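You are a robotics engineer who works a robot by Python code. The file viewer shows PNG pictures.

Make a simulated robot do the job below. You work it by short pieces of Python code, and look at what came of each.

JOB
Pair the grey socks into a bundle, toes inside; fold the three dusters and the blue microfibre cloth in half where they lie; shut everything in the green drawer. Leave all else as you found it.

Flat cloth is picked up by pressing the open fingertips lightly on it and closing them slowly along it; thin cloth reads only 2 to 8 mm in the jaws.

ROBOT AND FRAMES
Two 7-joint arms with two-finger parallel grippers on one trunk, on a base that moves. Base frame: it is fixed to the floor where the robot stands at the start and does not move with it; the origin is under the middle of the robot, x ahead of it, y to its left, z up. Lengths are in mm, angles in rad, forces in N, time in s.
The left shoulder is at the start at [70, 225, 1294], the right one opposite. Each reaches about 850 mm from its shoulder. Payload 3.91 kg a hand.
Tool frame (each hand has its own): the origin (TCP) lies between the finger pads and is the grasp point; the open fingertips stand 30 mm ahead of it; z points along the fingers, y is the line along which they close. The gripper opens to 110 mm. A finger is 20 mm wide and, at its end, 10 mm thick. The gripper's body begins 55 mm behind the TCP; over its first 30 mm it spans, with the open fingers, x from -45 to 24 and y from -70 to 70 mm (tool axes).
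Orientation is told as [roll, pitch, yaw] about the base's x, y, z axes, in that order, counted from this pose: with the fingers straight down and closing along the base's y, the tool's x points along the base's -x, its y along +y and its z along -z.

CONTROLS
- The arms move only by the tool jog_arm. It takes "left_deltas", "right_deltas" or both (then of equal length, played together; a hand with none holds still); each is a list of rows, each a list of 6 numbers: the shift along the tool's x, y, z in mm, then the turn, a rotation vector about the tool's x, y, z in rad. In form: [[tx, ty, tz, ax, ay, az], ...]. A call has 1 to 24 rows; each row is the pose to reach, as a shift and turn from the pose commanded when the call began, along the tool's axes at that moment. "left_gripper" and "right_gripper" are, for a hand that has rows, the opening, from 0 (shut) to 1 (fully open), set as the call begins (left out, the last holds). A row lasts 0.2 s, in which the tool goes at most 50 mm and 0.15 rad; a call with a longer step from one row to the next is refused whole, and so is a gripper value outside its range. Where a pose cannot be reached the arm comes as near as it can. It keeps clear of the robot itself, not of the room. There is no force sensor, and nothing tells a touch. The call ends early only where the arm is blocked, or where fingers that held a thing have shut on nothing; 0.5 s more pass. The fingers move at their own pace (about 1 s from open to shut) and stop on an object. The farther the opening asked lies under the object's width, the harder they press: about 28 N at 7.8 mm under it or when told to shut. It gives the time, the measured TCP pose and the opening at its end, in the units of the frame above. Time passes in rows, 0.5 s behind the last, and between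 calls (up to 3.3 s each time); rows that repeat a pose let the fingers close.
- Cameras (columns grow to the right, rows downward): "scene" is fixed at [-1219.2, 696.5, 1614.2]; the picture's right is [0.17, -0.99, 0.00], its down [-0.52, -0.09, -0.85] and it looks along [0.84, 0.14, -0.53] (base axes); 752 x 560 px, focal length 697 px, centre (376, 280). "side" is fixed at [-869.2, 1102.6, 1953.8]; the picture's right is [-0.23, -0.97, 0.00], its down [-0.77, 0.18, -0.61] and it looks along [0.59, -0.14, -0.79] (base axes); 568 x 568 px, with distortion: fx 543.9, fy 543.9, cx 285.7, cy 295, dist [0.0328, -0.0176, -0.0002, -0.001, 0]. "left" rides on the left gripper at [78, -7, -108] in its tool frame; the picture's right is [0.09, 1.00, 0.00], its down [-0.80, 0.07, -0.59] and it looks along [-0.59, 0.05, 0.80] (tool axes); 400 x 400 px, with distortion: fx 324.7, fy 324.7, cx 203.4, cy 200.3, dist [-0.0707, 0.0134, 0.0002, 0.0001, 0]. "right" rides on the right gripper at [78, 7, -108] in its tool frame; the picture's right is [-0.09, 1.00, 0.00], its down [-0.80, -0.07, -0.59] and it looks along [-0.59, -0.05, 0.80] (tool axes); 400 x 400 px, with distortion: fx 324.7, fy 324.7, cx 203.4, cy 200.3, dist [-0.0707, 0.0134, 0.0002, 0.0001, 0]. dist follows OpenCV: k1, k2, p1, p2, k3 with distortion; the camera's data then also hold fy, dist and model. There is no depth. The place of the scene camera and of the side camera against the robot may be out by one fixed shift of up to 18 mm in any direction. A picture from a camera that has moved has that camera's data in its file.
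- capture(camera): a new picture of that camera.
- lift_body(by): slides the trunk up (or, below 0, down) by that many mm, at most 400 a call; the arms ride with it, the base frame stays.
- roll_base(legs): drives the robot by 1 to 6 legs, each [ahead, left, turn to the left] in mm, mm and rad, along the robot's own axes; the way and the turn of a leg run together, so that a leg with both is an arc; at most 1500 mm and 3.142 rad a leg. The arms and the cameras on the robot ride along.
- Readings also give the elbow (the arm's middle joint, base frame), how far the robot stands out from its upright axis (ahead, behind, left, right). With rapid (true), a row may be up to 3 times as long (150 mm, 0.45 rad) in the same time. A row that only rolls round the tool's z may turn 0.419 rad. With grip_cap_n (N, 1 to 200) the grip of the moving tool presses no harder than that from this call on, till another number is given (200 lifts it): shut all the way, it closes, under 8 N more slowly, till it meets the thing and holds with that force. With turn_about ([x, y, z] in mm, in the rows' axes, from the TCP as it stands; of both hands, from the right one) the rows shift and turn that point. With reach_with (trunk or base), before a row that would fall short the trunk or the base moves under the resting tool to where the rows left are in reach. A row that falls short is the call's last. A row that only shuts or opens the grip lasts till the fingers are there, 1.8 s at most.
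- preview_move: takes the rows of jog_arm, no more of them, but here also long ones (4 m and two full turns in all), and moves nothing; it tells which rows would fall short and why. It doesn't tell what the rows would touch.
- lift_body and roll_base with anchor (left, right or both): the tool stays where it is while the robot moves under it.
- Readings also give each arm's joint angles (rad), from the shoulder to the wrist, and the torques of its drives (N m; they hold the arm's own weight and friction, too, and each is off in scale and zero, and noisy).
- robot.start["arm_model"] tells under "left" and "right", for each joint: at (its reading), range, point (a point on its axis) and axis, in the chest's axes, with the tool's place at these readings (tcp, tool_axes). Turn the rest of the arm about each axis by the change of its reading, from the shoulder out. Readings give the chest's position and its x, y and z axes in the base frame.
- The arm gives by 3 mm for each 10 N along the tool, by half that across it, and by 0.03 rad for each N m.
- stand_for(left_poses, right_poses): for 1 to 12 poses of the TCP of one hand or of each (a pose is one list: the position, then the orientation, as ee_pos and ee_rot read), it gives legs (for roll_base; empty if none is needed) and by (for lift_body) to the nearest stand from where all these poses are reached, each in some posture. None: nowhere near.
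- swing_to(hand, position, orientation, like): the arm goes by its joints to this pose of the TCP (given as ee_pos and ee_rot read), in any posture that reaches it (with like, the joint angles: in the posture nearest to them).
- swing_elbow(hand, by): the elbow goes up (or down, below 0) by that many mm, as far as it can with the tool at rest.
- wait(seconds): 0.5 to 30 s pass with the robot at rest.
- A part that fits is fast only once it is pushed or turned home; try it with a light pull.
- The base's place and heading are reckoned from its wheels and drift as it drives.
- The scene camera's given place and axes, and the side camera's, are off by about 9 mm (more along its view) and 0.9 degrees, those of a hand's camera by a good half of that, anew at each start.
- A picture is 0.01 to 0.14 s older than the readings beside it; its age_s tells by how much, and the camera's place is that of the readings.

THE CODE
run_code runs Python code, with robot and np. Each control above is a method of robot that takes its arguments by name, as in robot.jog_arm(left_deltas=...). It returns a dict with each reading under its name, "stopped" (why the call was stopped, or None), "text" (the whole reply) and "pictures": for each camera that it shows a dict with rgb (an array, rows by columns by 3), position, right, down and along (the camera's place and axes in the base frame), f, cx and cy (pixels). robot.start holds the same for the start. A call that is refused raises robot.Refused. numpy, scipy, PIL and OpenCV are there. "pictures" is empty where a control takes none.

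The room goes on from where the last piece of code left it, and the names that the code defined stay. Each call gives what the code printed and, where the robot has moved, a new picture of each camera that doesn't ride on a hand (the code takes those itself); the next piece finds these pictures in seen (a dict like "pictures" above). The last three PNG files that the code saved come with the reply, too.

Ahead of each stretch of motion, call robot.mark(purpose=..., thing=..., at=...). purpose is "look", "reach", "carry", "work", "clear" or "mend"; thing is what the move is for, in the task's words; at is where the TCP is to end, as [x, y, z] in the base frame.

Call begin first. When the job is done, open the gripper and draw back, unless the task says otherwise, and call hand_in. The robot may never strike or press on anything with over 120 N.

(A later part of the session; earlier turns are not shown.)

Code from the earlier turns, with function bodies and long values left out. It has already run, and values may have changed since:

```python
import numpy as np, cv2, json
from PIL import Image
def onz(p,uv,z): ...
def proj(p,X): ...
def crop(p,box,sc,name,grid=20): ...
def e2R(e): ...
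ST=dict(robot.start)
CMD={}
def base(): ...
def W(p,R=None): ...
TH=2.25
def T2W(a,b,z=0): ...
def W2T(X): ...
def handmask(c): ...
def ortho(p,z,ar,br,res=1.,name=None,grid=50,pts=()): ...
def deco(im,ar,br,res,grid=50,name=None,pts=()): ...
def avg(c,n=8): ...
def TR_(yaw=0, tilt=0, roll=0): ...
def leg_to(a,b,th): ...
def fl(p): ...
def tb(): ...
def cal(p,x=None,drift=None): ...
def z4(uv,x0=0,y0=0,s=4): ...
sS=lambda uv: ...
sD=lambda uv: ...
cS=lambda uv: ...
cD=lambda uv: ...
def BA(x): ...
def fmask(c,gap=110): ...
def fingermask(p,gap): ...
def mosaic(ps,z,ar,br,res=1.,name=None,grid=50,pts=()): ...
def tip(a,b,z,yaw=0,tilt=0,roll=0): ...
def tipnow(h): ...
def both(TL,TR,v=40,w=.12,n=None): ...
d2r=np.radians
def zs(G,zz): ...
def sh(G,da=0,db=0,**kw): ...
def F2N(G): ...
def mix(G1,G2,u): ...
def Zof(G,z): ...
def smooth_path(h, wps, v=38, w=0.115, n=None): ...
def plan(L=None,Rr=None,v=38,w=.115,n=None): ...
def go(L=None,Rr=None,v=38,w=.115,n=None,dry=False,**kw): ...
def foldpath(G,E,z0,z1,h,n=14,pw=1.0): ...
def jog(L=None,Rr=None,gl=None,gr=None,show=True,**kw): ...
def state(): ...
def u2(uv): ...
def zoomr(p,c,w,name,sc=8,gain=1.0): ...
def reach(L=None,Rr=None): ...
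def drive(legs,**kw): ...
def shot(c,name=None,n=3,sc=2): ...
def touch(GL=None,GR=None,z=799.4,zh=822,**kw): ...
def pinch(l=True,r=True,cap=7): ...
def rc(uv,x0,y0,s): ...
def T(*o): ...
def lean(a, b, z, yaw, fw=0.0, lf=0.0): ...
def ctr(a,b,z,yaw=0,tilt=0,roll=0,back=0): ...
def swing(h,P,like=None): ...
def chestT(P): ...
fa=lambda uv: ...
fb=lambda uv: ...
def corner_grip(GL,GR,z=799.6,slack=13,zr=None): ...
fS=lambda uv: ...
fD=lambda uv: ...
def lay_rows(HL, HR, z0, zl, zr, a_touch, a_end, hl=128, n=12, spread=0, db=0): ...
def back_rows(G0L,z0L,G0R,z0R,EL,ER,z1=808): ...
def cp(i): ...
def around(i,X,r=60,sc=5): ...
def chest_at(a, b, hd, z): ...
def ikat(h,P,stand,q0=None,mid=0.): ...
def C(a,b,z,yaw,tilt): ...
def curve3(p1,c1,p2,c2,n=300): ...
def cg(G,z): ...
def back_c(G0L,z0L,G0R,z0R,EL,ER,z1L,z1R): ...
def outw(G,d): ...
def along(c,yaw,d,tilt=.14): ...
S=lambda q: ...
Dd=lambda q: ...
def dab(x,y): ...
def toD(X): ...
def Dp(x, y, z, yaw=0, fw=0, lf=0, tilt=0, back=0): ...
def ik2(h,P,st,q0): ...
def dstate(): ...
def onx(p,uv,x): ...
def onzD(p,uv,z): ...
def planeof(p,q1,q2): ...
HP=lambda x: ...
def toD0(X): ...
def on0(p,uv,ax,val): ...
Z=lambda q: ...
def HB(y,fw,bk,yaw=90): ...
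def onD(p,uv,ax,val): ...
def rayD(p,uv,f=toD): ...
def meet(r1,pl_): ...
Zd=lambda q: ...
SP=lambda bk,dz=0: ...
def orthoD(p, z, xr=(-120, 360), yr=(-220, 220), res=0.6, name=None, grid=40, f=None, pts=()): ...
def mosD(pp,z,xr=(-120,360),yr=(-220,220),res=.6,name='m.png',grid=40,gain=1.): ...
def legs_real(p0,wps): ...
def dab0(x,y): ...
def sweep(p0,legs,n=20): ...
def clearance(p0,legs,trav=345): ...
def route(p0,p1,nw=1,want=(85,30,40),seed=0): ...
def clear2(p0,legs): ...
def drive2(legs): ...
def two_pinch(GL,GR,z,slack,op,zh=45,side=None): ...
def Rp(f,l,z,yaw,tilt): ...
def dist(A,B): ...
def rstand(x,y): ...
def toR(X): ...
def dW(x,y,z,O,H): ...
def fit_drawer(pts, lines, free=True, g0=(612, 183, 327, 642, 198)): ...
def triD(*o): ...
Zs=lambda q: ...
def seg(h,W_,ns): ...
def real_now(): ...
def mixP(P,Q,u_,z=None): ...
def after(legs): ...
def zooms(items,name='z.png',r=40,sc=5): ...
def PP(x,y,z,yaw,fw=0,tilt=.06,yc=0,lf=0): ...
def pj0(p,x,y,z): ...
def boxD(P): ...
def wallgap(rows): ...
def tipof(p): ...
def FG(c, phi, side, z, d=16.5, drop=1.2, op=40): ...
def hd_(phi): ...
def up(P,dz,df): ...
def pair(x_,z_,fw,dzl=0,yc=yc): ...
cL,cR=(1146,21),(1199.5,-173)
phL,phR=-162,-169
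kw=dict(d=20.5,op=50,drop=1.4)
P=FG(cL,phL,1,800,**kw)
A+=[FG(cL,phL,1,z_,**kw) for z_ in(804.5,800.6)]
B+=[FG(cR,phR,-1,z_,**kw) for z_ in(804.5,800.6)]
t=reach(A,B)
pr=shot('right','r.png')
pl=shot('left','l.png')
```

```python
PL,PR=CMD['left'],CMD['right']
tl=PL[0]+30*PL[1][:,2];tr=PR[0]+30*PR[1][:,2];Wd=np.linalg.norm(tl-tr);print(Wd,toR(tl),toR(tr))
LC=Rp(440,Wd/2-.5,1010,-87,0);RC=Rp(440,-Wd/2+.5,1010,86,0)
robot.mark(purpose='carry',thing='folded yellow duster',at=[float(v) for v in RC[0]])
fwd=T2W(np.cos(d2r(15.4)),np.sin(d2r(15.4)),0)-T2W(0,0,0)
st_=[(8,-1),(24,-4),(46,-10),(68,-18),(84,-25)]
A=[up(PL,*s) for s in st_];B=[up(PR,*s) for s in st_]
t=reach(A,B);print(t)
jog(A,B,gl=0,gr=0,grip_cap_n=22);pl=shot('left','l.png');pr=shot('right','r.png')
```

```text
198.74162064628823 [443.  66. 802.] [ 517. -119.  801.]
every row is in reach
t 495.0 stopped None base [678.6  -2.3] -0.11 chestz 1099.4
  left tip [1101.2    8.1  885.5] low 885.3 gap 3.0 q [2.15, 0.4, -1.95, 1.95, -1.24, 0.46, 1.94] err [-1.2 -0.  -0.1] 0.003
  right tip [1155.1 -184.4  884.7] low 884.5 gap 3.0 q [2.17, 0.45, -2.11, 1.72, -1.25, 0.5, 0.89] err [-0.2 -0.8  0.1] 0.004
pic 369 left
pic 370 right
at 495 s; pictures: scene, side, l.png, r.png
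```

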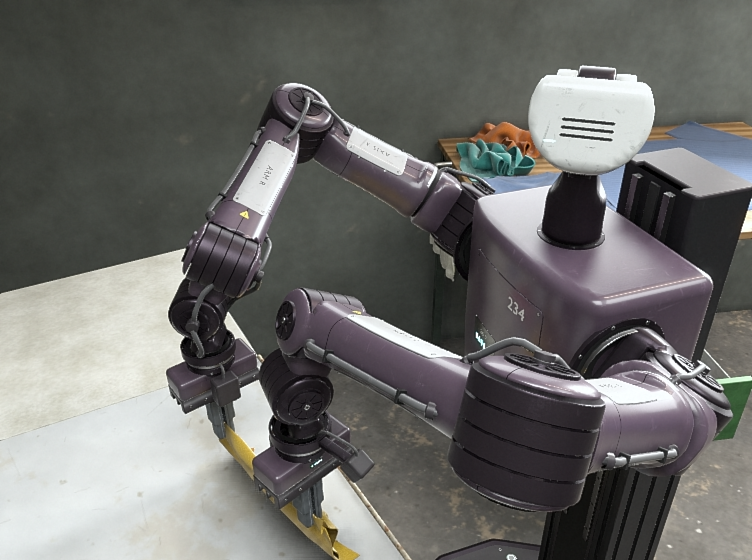

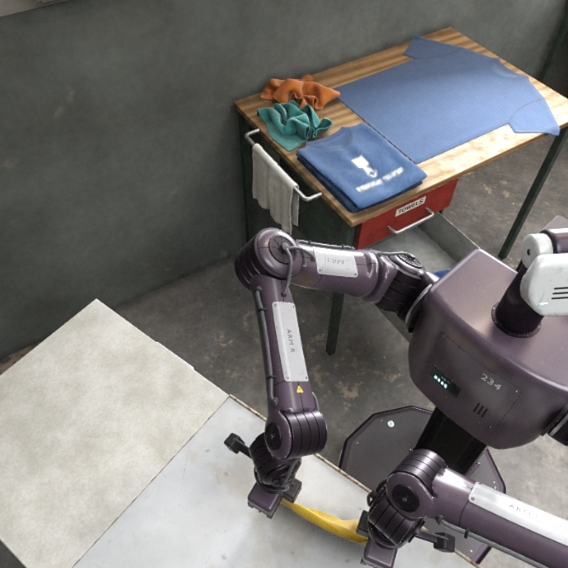

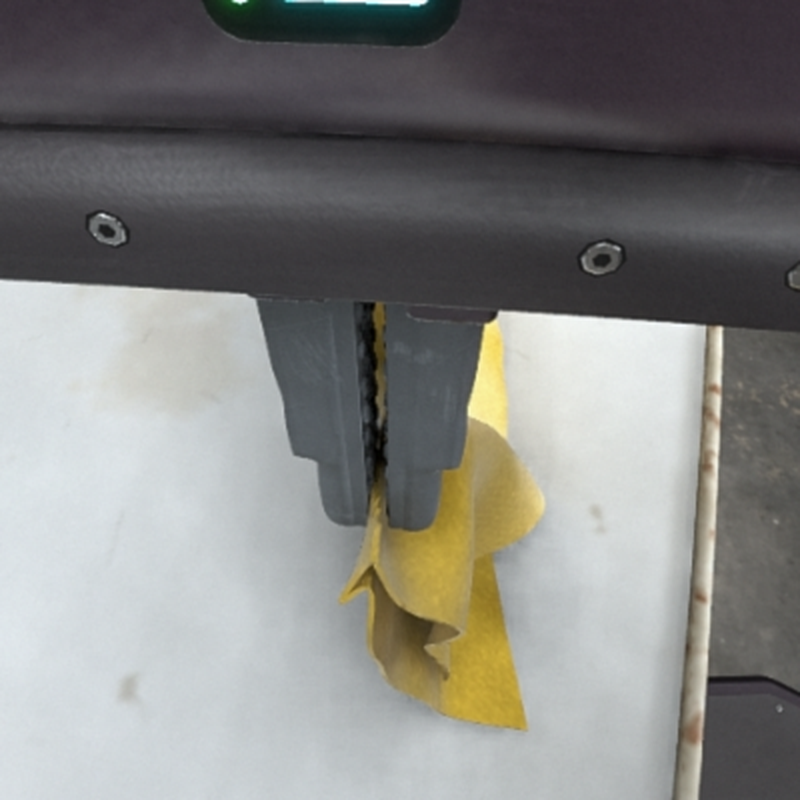

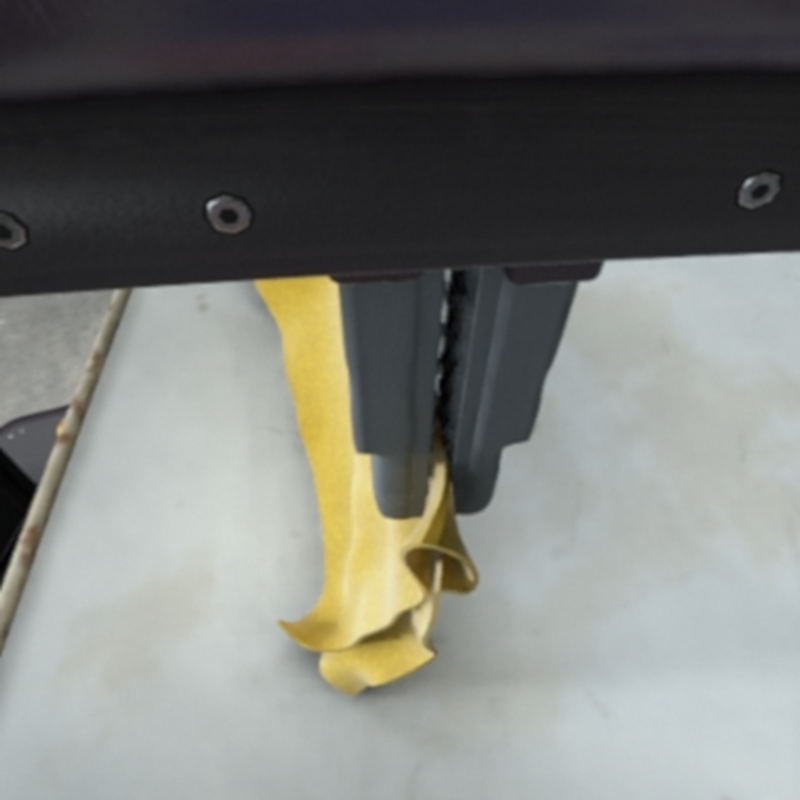

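```python
PL,PR=CMD['left'],CMD['right']
LC=Rp(440,Wd/2,1010,-87,0);RC=Rp(440,-Wd/2,1010,86,0)
Lw=[up(PL,42,-10),mixP(up(PL,42,-10),LC,.5,978),LC];Rw=[up(PR,42,-10),mixP(up(PR,42,-10),RC,.5,978),RC]
A,B=plan(Lw,Rw,v=24)
t=reach(A,B);print(len(A),t,[round(float(np.linalg.norm((a[0]+30*a[1][:,2])-(b[0]+30*b[1][:,2])))) for a,b in zip(A,B)])
jog(A,B);pl=shot('left','l.png');pr=shot('right','r.png')
# real place from the fixed cameras' earlier view of the yellow duster's corners
odo=np.array([[1203,-206],[1007,14],[1080,-220]],float);real=np.array([[1187,-235],[1000,-2],[1069,-245]],float)
o0,r0=odo.mean(0),real.mean(0);H_=(odo-o0).T@(real-r0);dth=np.arctan2(H_[0,1]-H_[1,0],H_[0,0]+H_[1,1]);Rm=np.array([[np.cos(dth),-np.sin(dth)],[np.sin(dth),np.cos(dth)]])
b_=W2T([*base()[:2],0])[:2];REAL=np.array([*(Rm@(b_-o0)+r0),base()[2]-TH+dth]);print(REAL,dth)
L_=legs_real(REAL,[tuple(rstand(612,0))]);print(np.round(L_,2),clear2(REAL,L_))
```

```text
8 every row is in reach [199, 199, 198, 196, 195, 195, 197, 199]
t 497.1 stopped None base [678.6  -2.3] -0.11 chestz 1099.6
  left tip [1126.4   48.7 1010.3] low 1010.3 gap 3.0 q [2.55, 0.42, -2.11, 1.84, -1.26, 0.82, 1.36] err [-0.3  0.5  0.3] 0.004
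  right tip [1104.7 -149.7 1009.8] low 1009.8 gap 3.0 q [2.55, 0.4, -2.12, 1.84, -1.24, 0.82, 1.39] err [-0.3 -0.4 -0.2] 0.002
pic 371 left
pic 372 right
[ 6.72938120e+02 -9.08298779e+00 -1.49762572e-01] -0.039762571611211876
[[-316.26 -261.68   -1.76]] (np.float64(103.80021617299637), np.float64(39.06187958368753), np.float64(283.4151423134733))
at 498 s; pictures: scene, side, l.png, r.png
```

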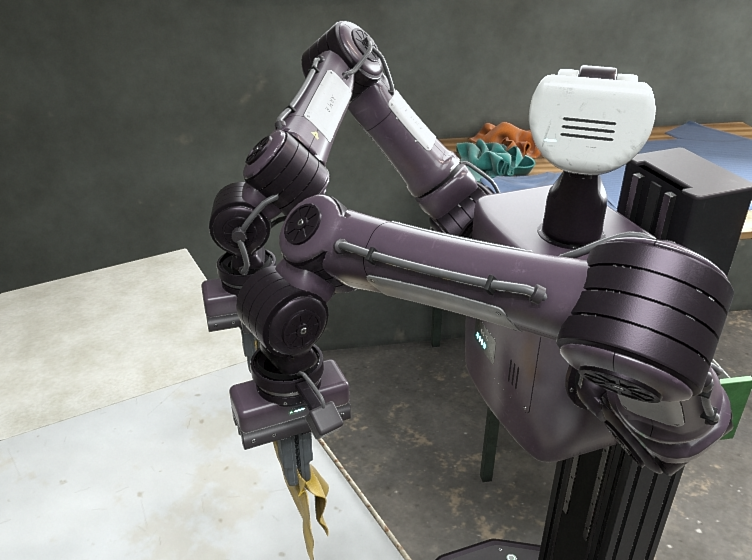

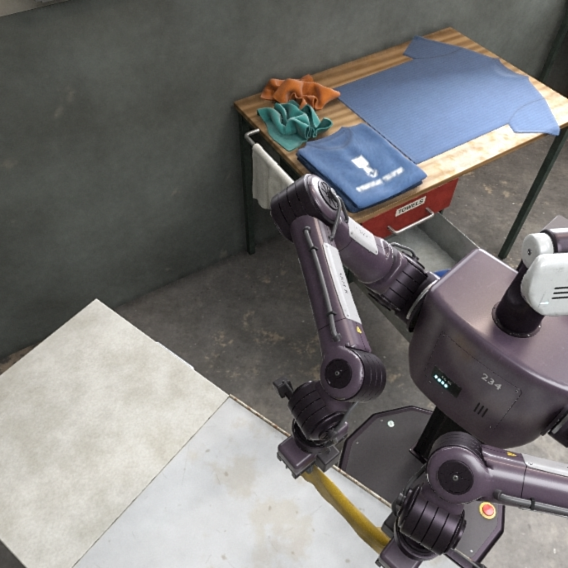

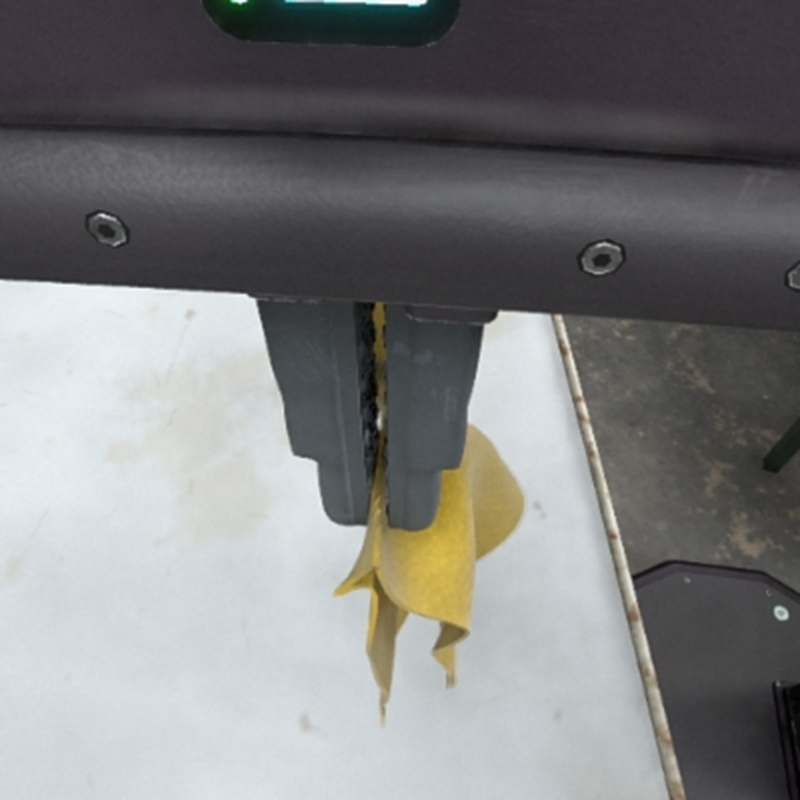

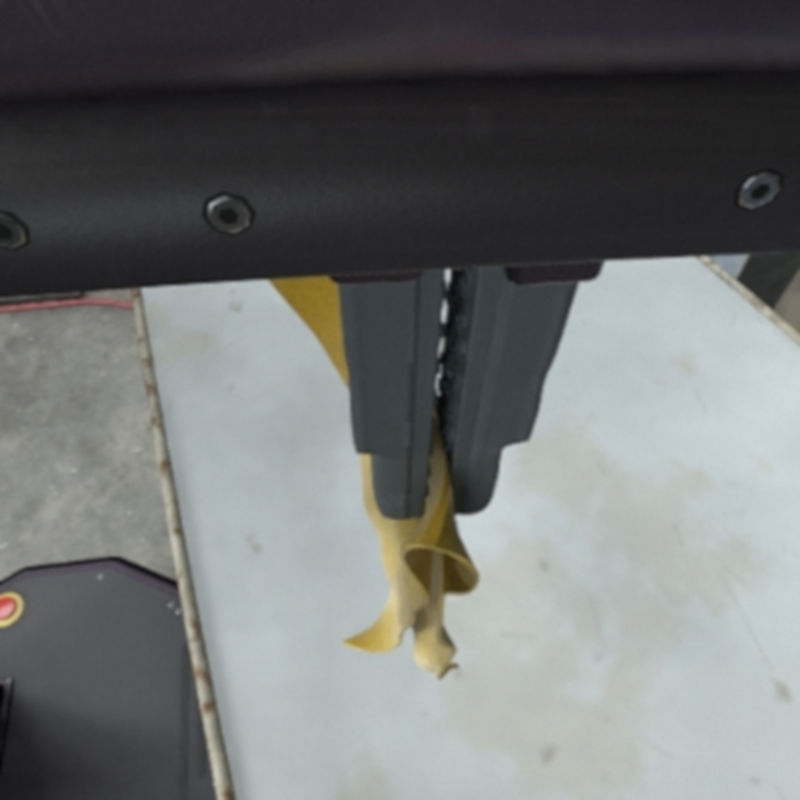

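```python
pc=shot('scene');ps=shot('side');crop(pc,(230,420,370,560),6,'c.png',10)
a=Image.open('l.png').crop((300,400,560,760)).resize((650,900),Image.BICUBIC);b=Image.open('r.png').crop((290,400,550,760)).resize((650,900),Image.BICUBIC)
Image.fromarray(np.hstack([np.array(a),np.array(b)])).save('z.png')
G=np.array(ST['left_ee_pos'])+30*e2R(ST['left_ee_rot'])[:,2];print(toR(G),proj(pc,[G]))
for uv in[(382,725),(451,687),(467,632),(335,595)]:
    print(uv,[(toR(onz(pl,u2(uv),z)).round().tolist(),proj(pc,[onz(pl,u2(uv),z)])[0].round().tolist()) for z in(880,900,920,940,970,1000)])
```

```text
pic 373 scene
pic 374 side
[ 440.  100. 1010.] [[303.74915355 492.79187256]]
(382, 725) [([435.0, 131.0, 880.0], [322.0, 591.0]), ([435.0, 135.0, 900.0], [323.0, 582.0]), ([434.0, 138.0, 920.0], [324.0, 573.0]), ([433.0, 141.0, 940.0], [325.0, 564.0]), ([432.0, 146.0, 970.0], [326.0, 549.0]), ([431.0, 151.0, 1000.0], [328.0, 534.0])]
(451, 687) [([411.0, 114.0, 880.0], [338.0, 571.0]), ([412.0, 118.0, 900.0], [338.0, 564.0]), ([413.0, 123.0, 920.0], [337.0, 556.0]), ([414.0, 127.0, 940.0], [337.0, 548.0]), ([416.0, 134.0, 970.0], [337.0, 535.0]), ([417.0, 141.0, 1000.0], [337.0, 522.0])]
(467, 632) [([406.0, 91.0, 880.0], [335.0, 554.0]), ([408.0, 98.0, 900.0], [335.0, 548.0]), ([409.0, 104.0, 920.0], [335.0, 541.0]), ([410.0, 110.0, 940.0], [335.0, 535.0]), ([413.0, 119.0, 970.0], [335.0, 524.0]), ([415.0, 129.0, 1000.0], [335.0, 512.0])]
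(335, 595) [([463.0, 84.0, 880.0], [287.0, 565.0]), ([460.0, 91.0, 900.0], [290.0, 558.0]), ([457.0, 97.0, 920.0], [293.0, 551.0]), ([454.0, 104.0, 940.0], [296.0, 543.0]), ([450.0, 114.0, 970.0], [300.0, 531.0]), ([446.0, 124.0, 1000.0], [305.0, 519.0])]
at 498 s; pictures: c.png, z.png
```

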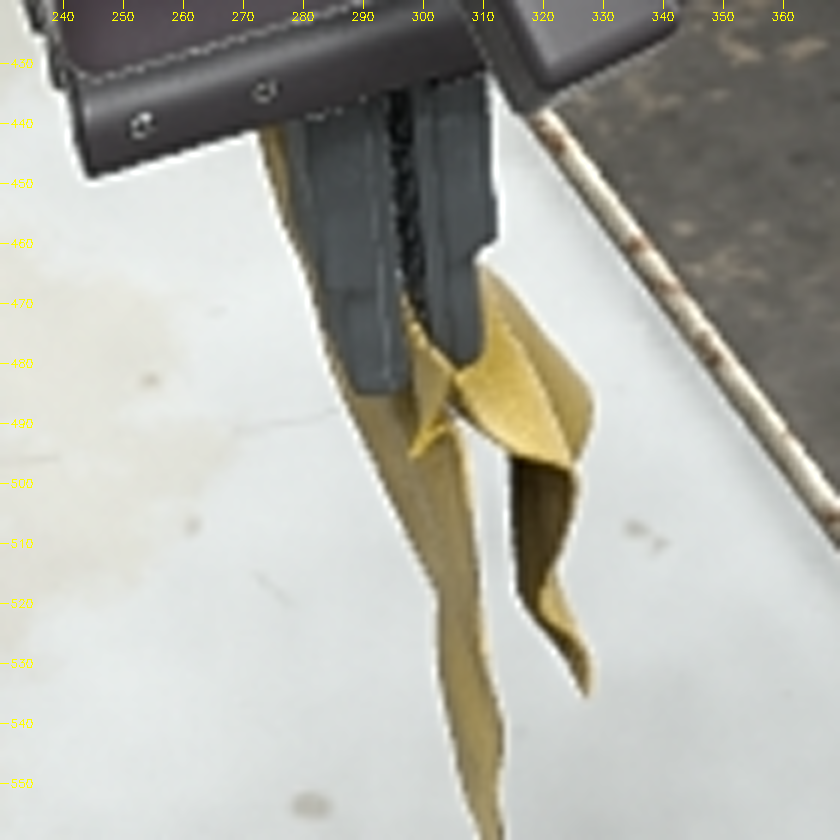

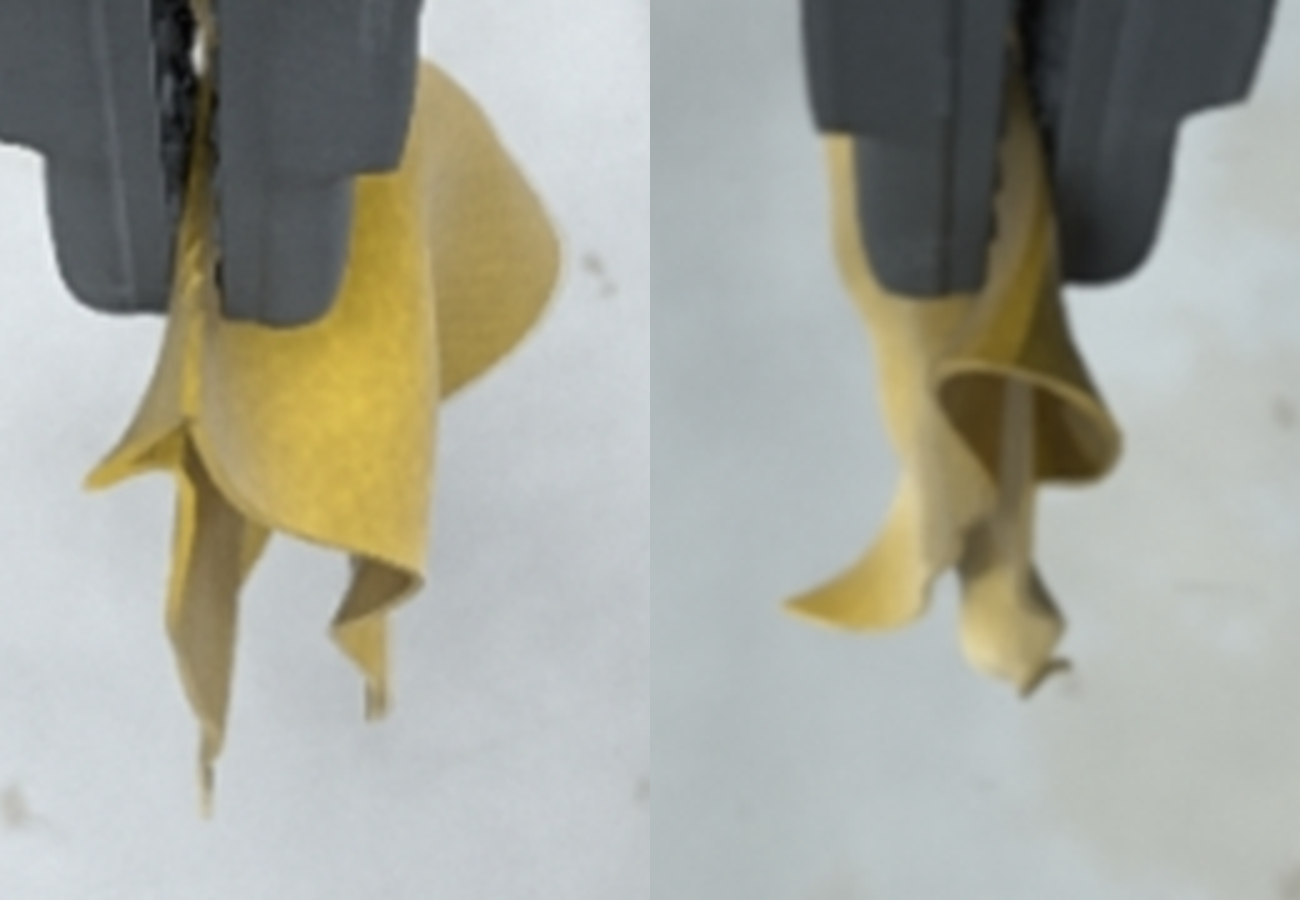

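```python
T_=rstand(612,8)+np.array([0,0,-.015]);legs=[[float(v) for v in legs_real(REAL,[tuple(T_)])[0]]];print(legs,clear2(REAL,legs))
x_,y_,h_=after(legs)
robot.mark(purpose='carry',thing='folded yellow duster to the green drawer',at=[float(x_+440*np.cos(h_)+99*np.sin(h_)),float(y_+440*np.sin(h_)-99*np.cos(h_)),1040.])
r=drive2(legs)
pl=shot('left','l.png');pr=shot('right','r.png')
```

```text
[[-308.00907434252184, -258.77578974133405, -1.7746276300705848]] (np.float64(106.47046995564872), np.float64(39.06187958368753), np.float64(284.1488202738792))
t 502.8 stopped None base [339.1  97.7] -1.869 chestz 1099.6
  left tip [ 314.3 -348.9 1010.1] low 1010.0 gap 3.0 q [2.55, 0.42, -2.11, 1.85, -1.27, 0.82, 1.37] err [ 0. -0.  0.] 0.0
  right tip [ 122.9 -292.4 1009.4] low 1009.4 gap 3.0 q [2.55, 0.4, -2.12, 1.84, -1.25, 0.82, 1.39] err [ 0. -0.  0.] 0.0
time: 502.8 | left_ee_pos: [74.2, 463.7, 1040.1] | left_ee_rot: [-0.005, 0.002, -1.129] | left_finger_gap: 3.0 | left_joint angles: [2.548, 0.415, -2.108, 1.847, -1.267
pic 375 left
pic 376 right
at 503 s; pictures: scene, side, l.png, r.png
```

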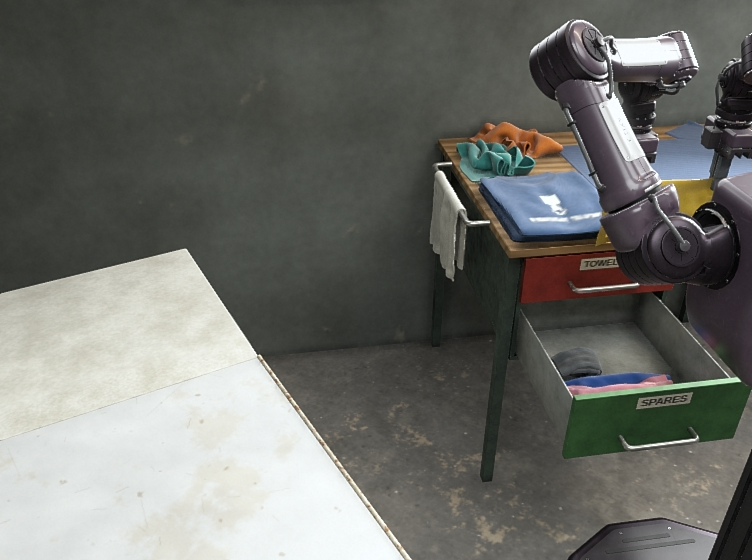

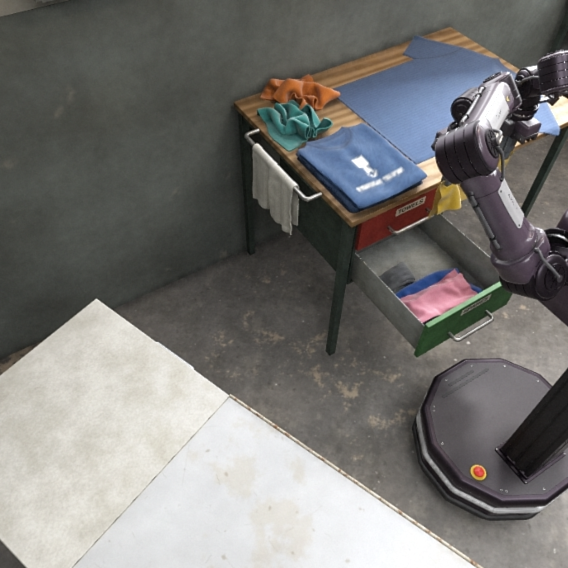

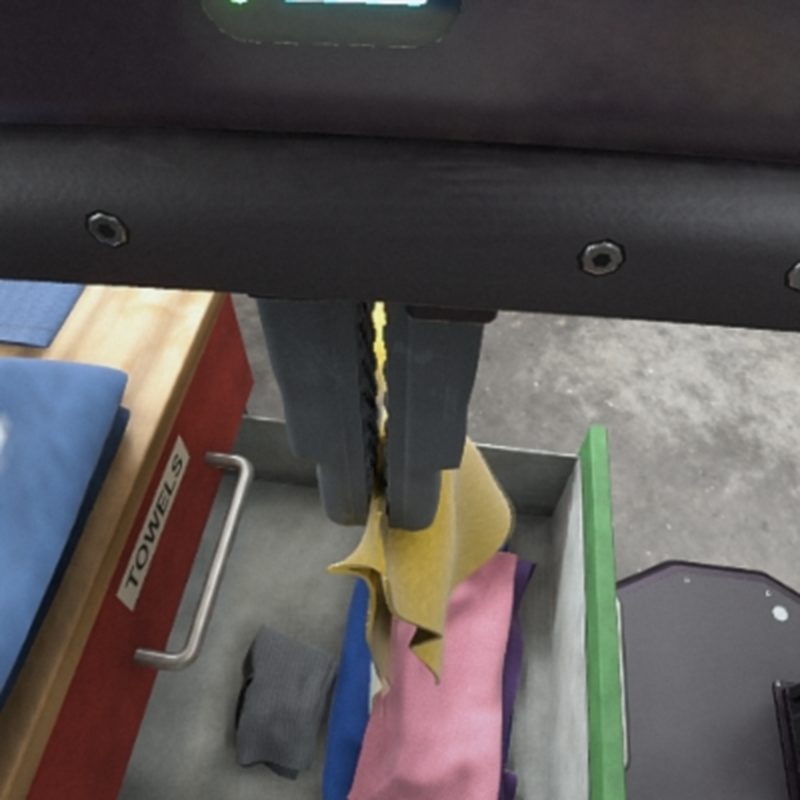

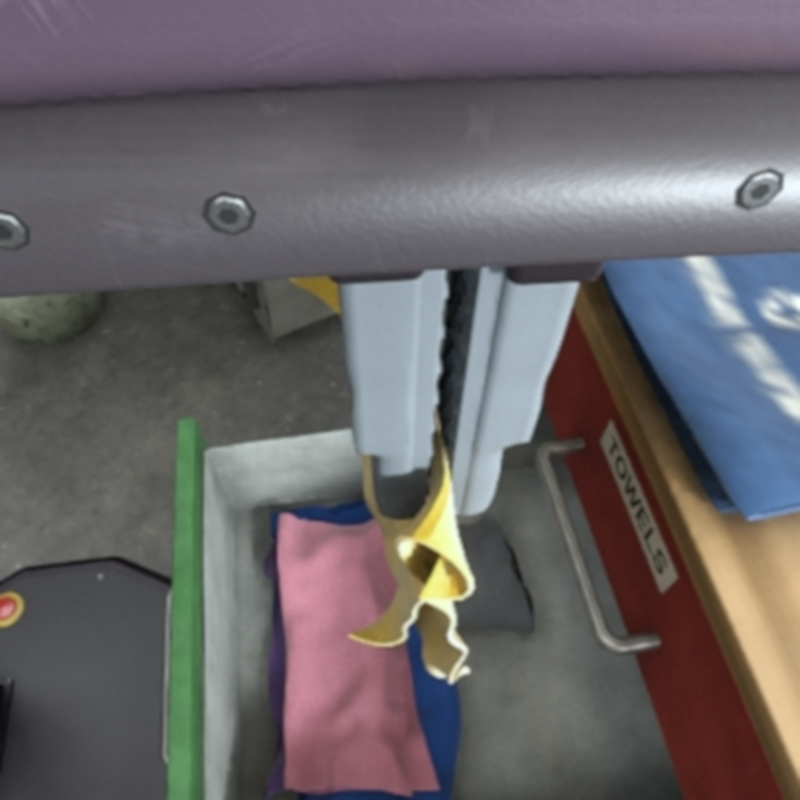

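```python
x=fit_drawer([(pl,(579,456),'FR'),(pl,(254,381),'RR'),(pr,(206,451),'FL'),(pr,(545,392),'RL')],[(pl,(270,418),-1),(pl,(500,446),-1),(pr,(330,432),1),(pr,(230,447),1)])
DO=x[:2].copy();HD=x[2];dstate();print(real_now())
pc=shot('scene');ps=shot('side');crop(pc,(580,160,742,270),6,'c.png',10);crop(ps,(415,160,485,240),12,'s.png',10)
a=Image.open('l.png').crop((300,400,560,760)).resize((650,900),Image.BICUBIC);b=Image.open('r.png').crop((290,400,550,760)).resize((650,900),Image.BICUBIC)
Image.fromarray(np.hstack([np.array(a),np.array(b)])).save('z.png')
```

```text
[ 161.834 -494.966   -1.881  609.18   178.861  331.277  635.048  192.714] [-1.1 -0.7  0.9 -2.4 -1.3  0.9  1.1  3.1  2.7 -0.1  2.7 -0.1 -0.2 -0.7
  0.7 -1.2 -1.3]
 D base [618.5 -12.1] 0.012 left [ 185.6  100.6 1010.1] elbow [ 389.  325. 1327.] right [ 181.   -98.9 1009.4] elbow [ 379. -332. 1329.] 
[324.52988293 120.34971042  -1.89740812]
pic 377 scene
pic 378 side
at 503 s; pictures: c.png, s.png, z.png
```

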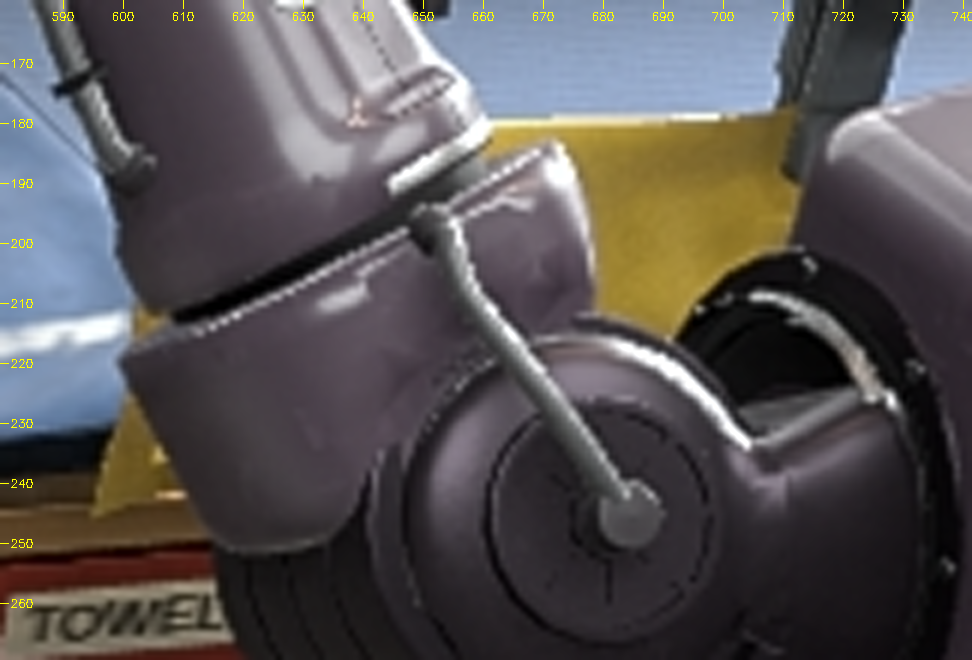

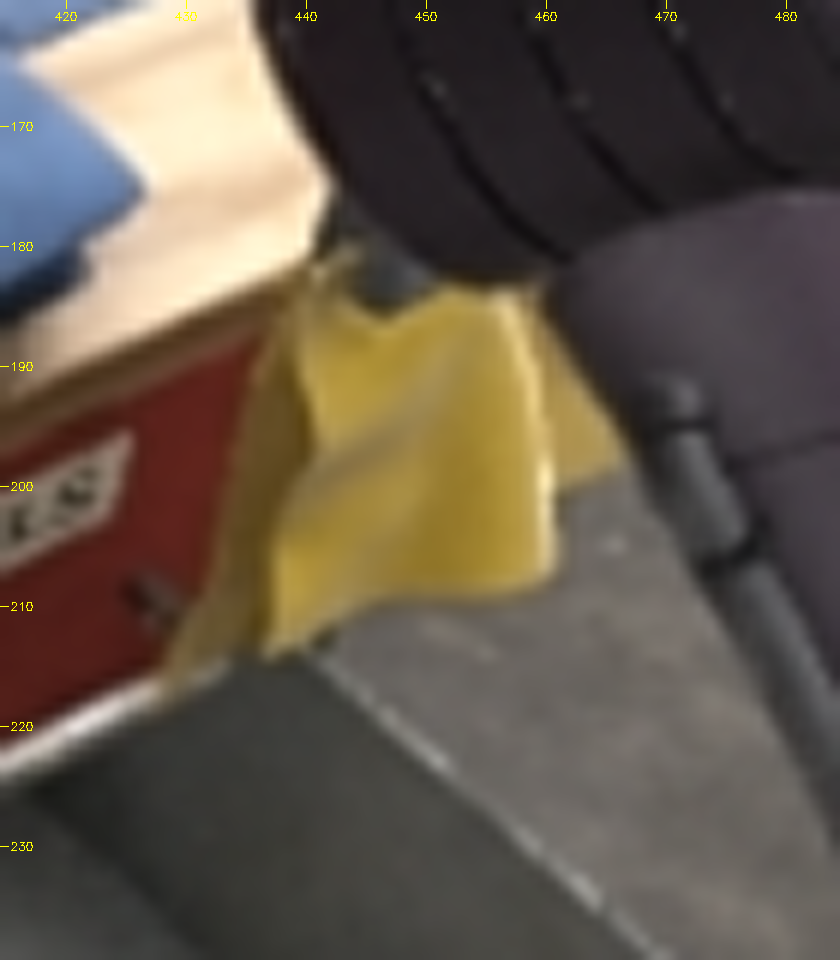

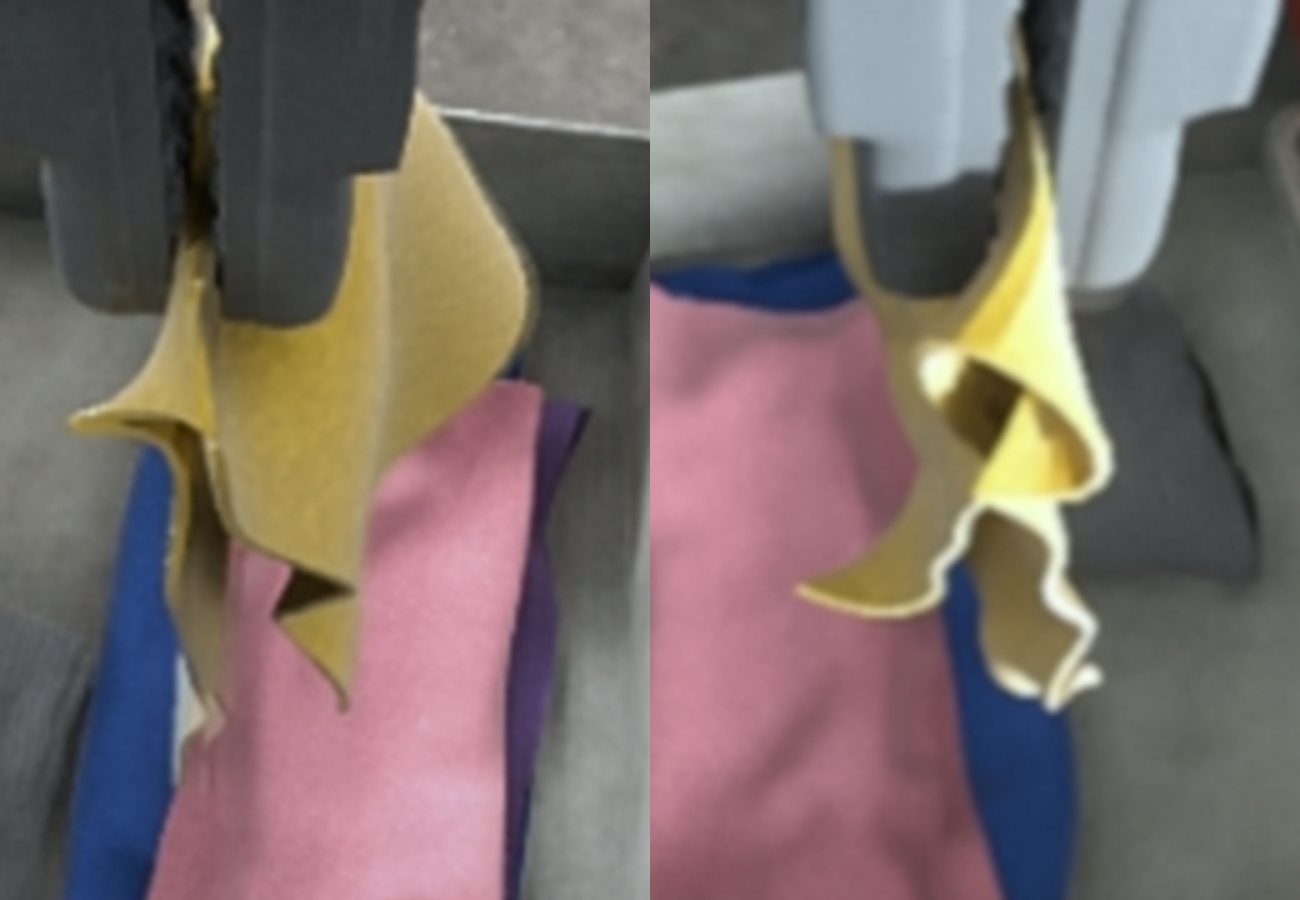

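```python
zooms([('l.png',(579,456)),('l.png',(254,381)),('r.png',(206,451)),('r.png',(560,420)),('l.png',(270,418)),('l.png',(500,446)),('r.png',(330,432)),('r.png',(230,447))],r=30,sc=5)
x=fit_drawer([(pl,(579,456),'FR'),(pl,(254,381),'RR'),(pr,(206,451),'FL')],[(pl,(270,418),-1),(pl,(500,446),-1),(pr,(330,432),1),(pr,(230,447),1)],free=False,g0=(606,182,327.5,643,199))
DO=x[:2].copy();HD=x[2];dstate();print(real_now())
print('bottom L',triD((pl,u2((386,688))),(ps,(427.5,217.5)),(pc,(595,245.5))))
print('top L',triD((pl,u2((438,684))),(ps,(436.7,214.3)),(pc,(605.5,236))))
print('top bulge',triD((pl,u2((512,520))),(ps,(460.5,207))))
for uv in[(349,635),(451,683),(469,670)]: print([onD(pr,u2(uv),2,z).tolist() for z in(890,910,930)])
```

```text
[ 168.649 -491.428   -1.863] [ 0.1  0.1  0.5  0.3  0.8  0.9  0.3 -0.1  1.1 -0.7]
 D base [613.2  -6.6] -0.006 left [ 178.5   98.4 1010.1] elbow [ 378.  327. 1327.] right [ 177.4 -101.2 1009.4] elbow [ 379. -330. 1329.] 
[327.95154098 113.59391465  -1.91515538]
bottom L (array([179., 126., 899.]), [8.1, 4.3, 5.1])
top L (array([200., 125., 930.]), [2.0, 1.8, 0.2])
top bulge (array([221.,  68., 944.]), [0.9, 0.9])
[[202.7, -99.5, 890.0], [202.3, -105.3, 910.0], [201.9, -111.2, 930.0]]
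[[167.5, -122.7, 890.0], [169.9, -126.7, 910.0], [172.3, -130.8, 930.0]]
[[160.0, -119.2, 890.0], [163.0, -123.5, 910.0], [166.0, -127.8, 930.0]]
at 503 s; pictures: z.png
```

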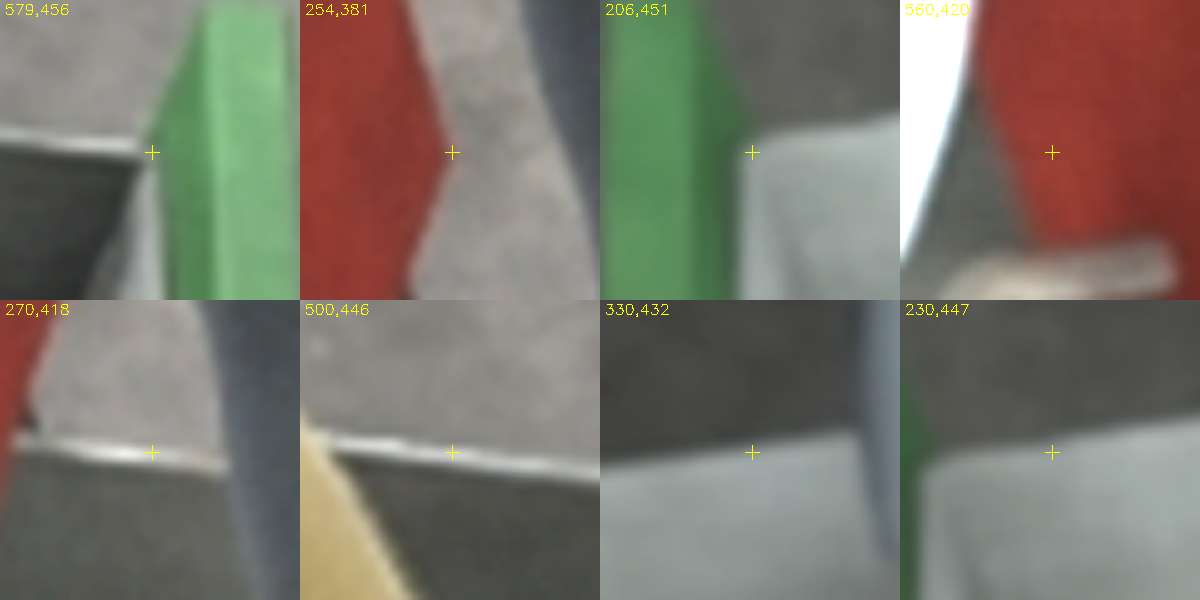

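```python
hw=Wd/2
def pair(x_,z_,fw,dzl=0,yc=5): return (x_,yc+hw,z_+dzl,-87,fw,0,0),(x_,yc-hw,z_,86,fw,0,0)
A,B=plan([Dp(*pair(225,860,0,yc=2)[0]),Dp(*pair(270,730,0,2)[0]),Dp(*pair(279,650,0,4)[0])],[Dp(*pair(225,860,0,yc=2)[1]),Dp(*pair(270,730,0)[1]),Dp(*pair(279,650,0)[1])],v=42)
print(len(A))
way=[(279,650,0,4),(277,628,0,5),(254,613,-.03,5),(225,589,-.07,4),(198,558,-.11,3),(177,534,-.14,1),(165,521,-.15,0)]
ns=[1,2,2,2,2,2]
A+=seg('left',[pair(*w_)[0] for w_ in way],ns);B+=seg('right',[pair(*w_)[1] for w_ in way],ns)
print(len(A),[round(float(np.linalg.norm((a[0]+30*a[1][:,2])-(b[0]+30*b[1][:,2])))) for a,b in zip(A,B)])
print(wallgap(A),wallgap(B),min(boxD(P)[:,0].min() for P in A+B))
t=reach(A,B);print(t)
robot.mark(purpose='carry',thing='folded yellow duster onto the stack in the green drawer',at=[float(v) for v in B[-1][0]])
if 'every' in t and len(A)<=24 and min(*wallgap(A),*wallgap(B))>7:
    jog(A,B);dstate();pl=shot('left');pr=shot('right');ps=shot('side');pc=shot('scene');crop(ps,(380,240,500,340),6,'s.png',10);crop(pc,(550,330,700,430),6,'c.png',10)
    Image.fromarray(np.hstack([np.array(Image.open('s.png')),np.array(Image.open('c.png'))])).save('z.png')
    pl=shot('left','l.png');pr=shot('right','r.png')
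```

```text
12
23 [199, 199, 199, 199, 199, 199, 199, 199, 199, 199, 199, 199, 199, 199, 199, 199, 199, 199, 199, 199, 199, 199, 199]
[39. 43.] [39. 39.] 72.67668515790369
every row is in reach
t 509.2 stopped None base [339.2  97.6] -1.867 chestz 1099.2
  left tip [ 314.1 -364.4  520.4] low 519.4 gap 3.0 q [1.29, 0.21, -2.2, 1.14, -0.91, 0.13, 1.08] err [-1.9 -0.7 -0.6] 0.006
  right tip [ 126.6 -306.9  521.2] low 520.2 gap 3.0 q [1.29, 0.16, -2.21, 1.11, -0.91, 0.15, 1.12] err [ 0.8 -0.6  0.2] 0.002
 D base [613.2  -6.5] -0.004 left [163.6 102.6 520.4] elbow [ 262.  268. 1006.] right [164.6 -93.4 521.2] elbow [ 261. -260. 1006.] 
pic 379 left
pic 380 right
pic 381 side
pic 382 scene
pic 383 left
pic 384 right
at 509 s; pictures: scene, side, z.png, l.png, r.png
```

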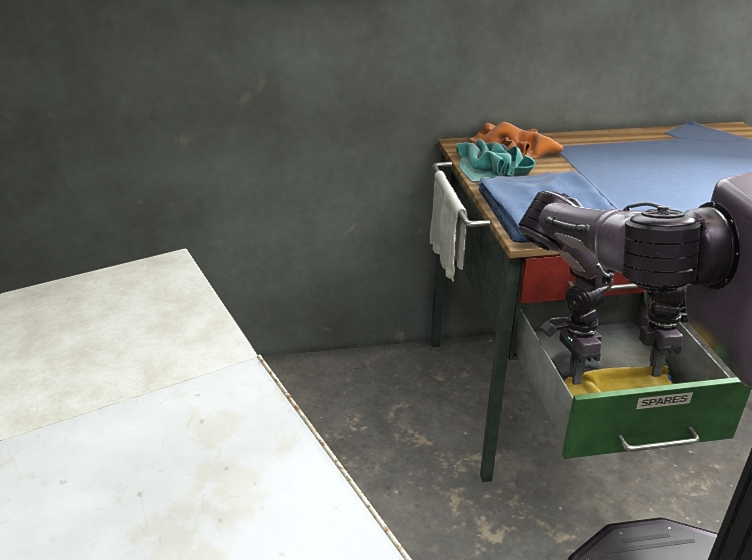

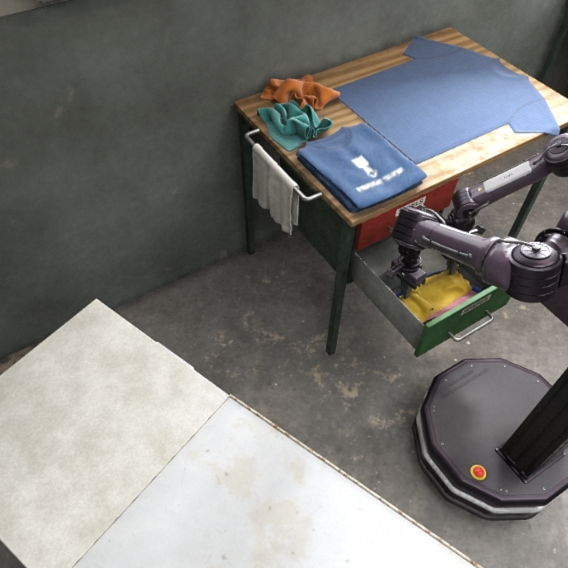

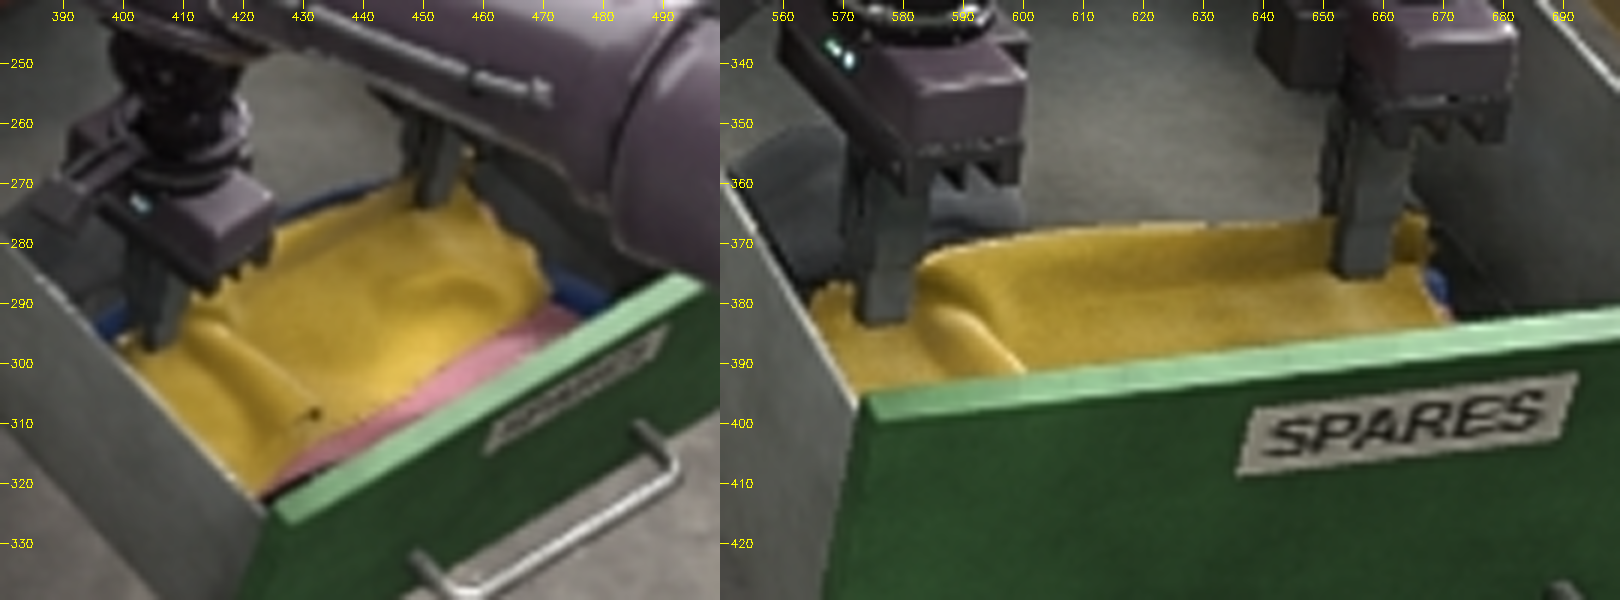

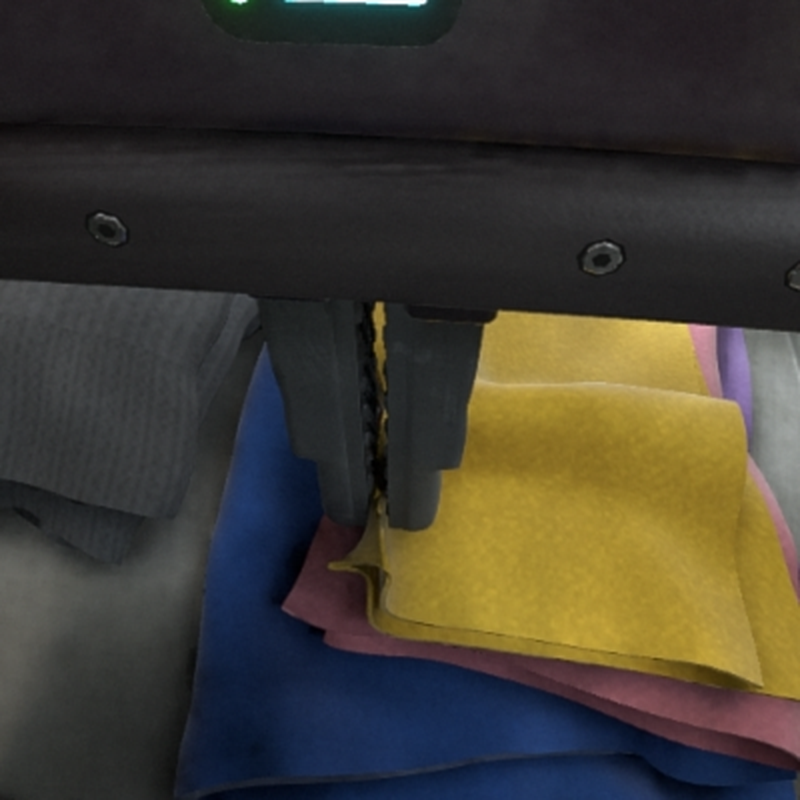

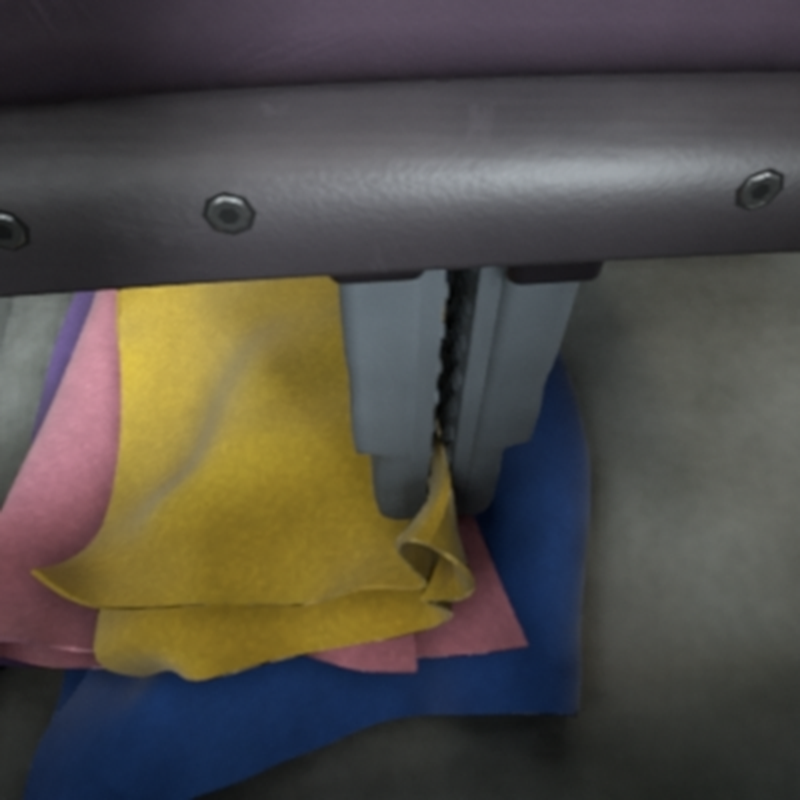

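```python
im=np.array(Image.open('r.png').crop((0,480,300,740)).resize((1050,910),Image.BICUBIC)).astype(float);Image.fromarray((255*(im/255)**.6).astype(np.uint8)).save('z.png')
for uv in[(35,572),(98,610),(98,665),(130,678),(200,680),(120,450),(120,300)]: print(uv,onD(pr,u2(uv),2,512))
for uv in[(762,686),(800,698),(745,455),(740,402),(700,340)]: print(uv,onD(pl,u2(uv),2,518))
crop(ps,(420,255,490,325),13,'s.png',10)
```

```text
(35, 572) [268.5 -92.8 512. ]
(98, 610) [ 249.7 -106.1  512. ]
(98, 665) [ 248.4 -119.4  512. ]
(130, 678) [ 240.2 -123.6  512. ]
(200, 680) [ 223.5 -126.8  512. ]
(120, 450) [248.2 -60.4 512. ]
(120, 300) [254.4   1.2 512. ]
(762, 686) [258.2 133.3 518. ]
(800, 698) [267.5 134.6 518. ]
(745, 455) [265.1  69.  518. ]
(740, 402) [267.1  49.6 518. ]
(700, 340) [257.5  26.9 518. ]
at 509 s; pictures: z.png, s.png
```

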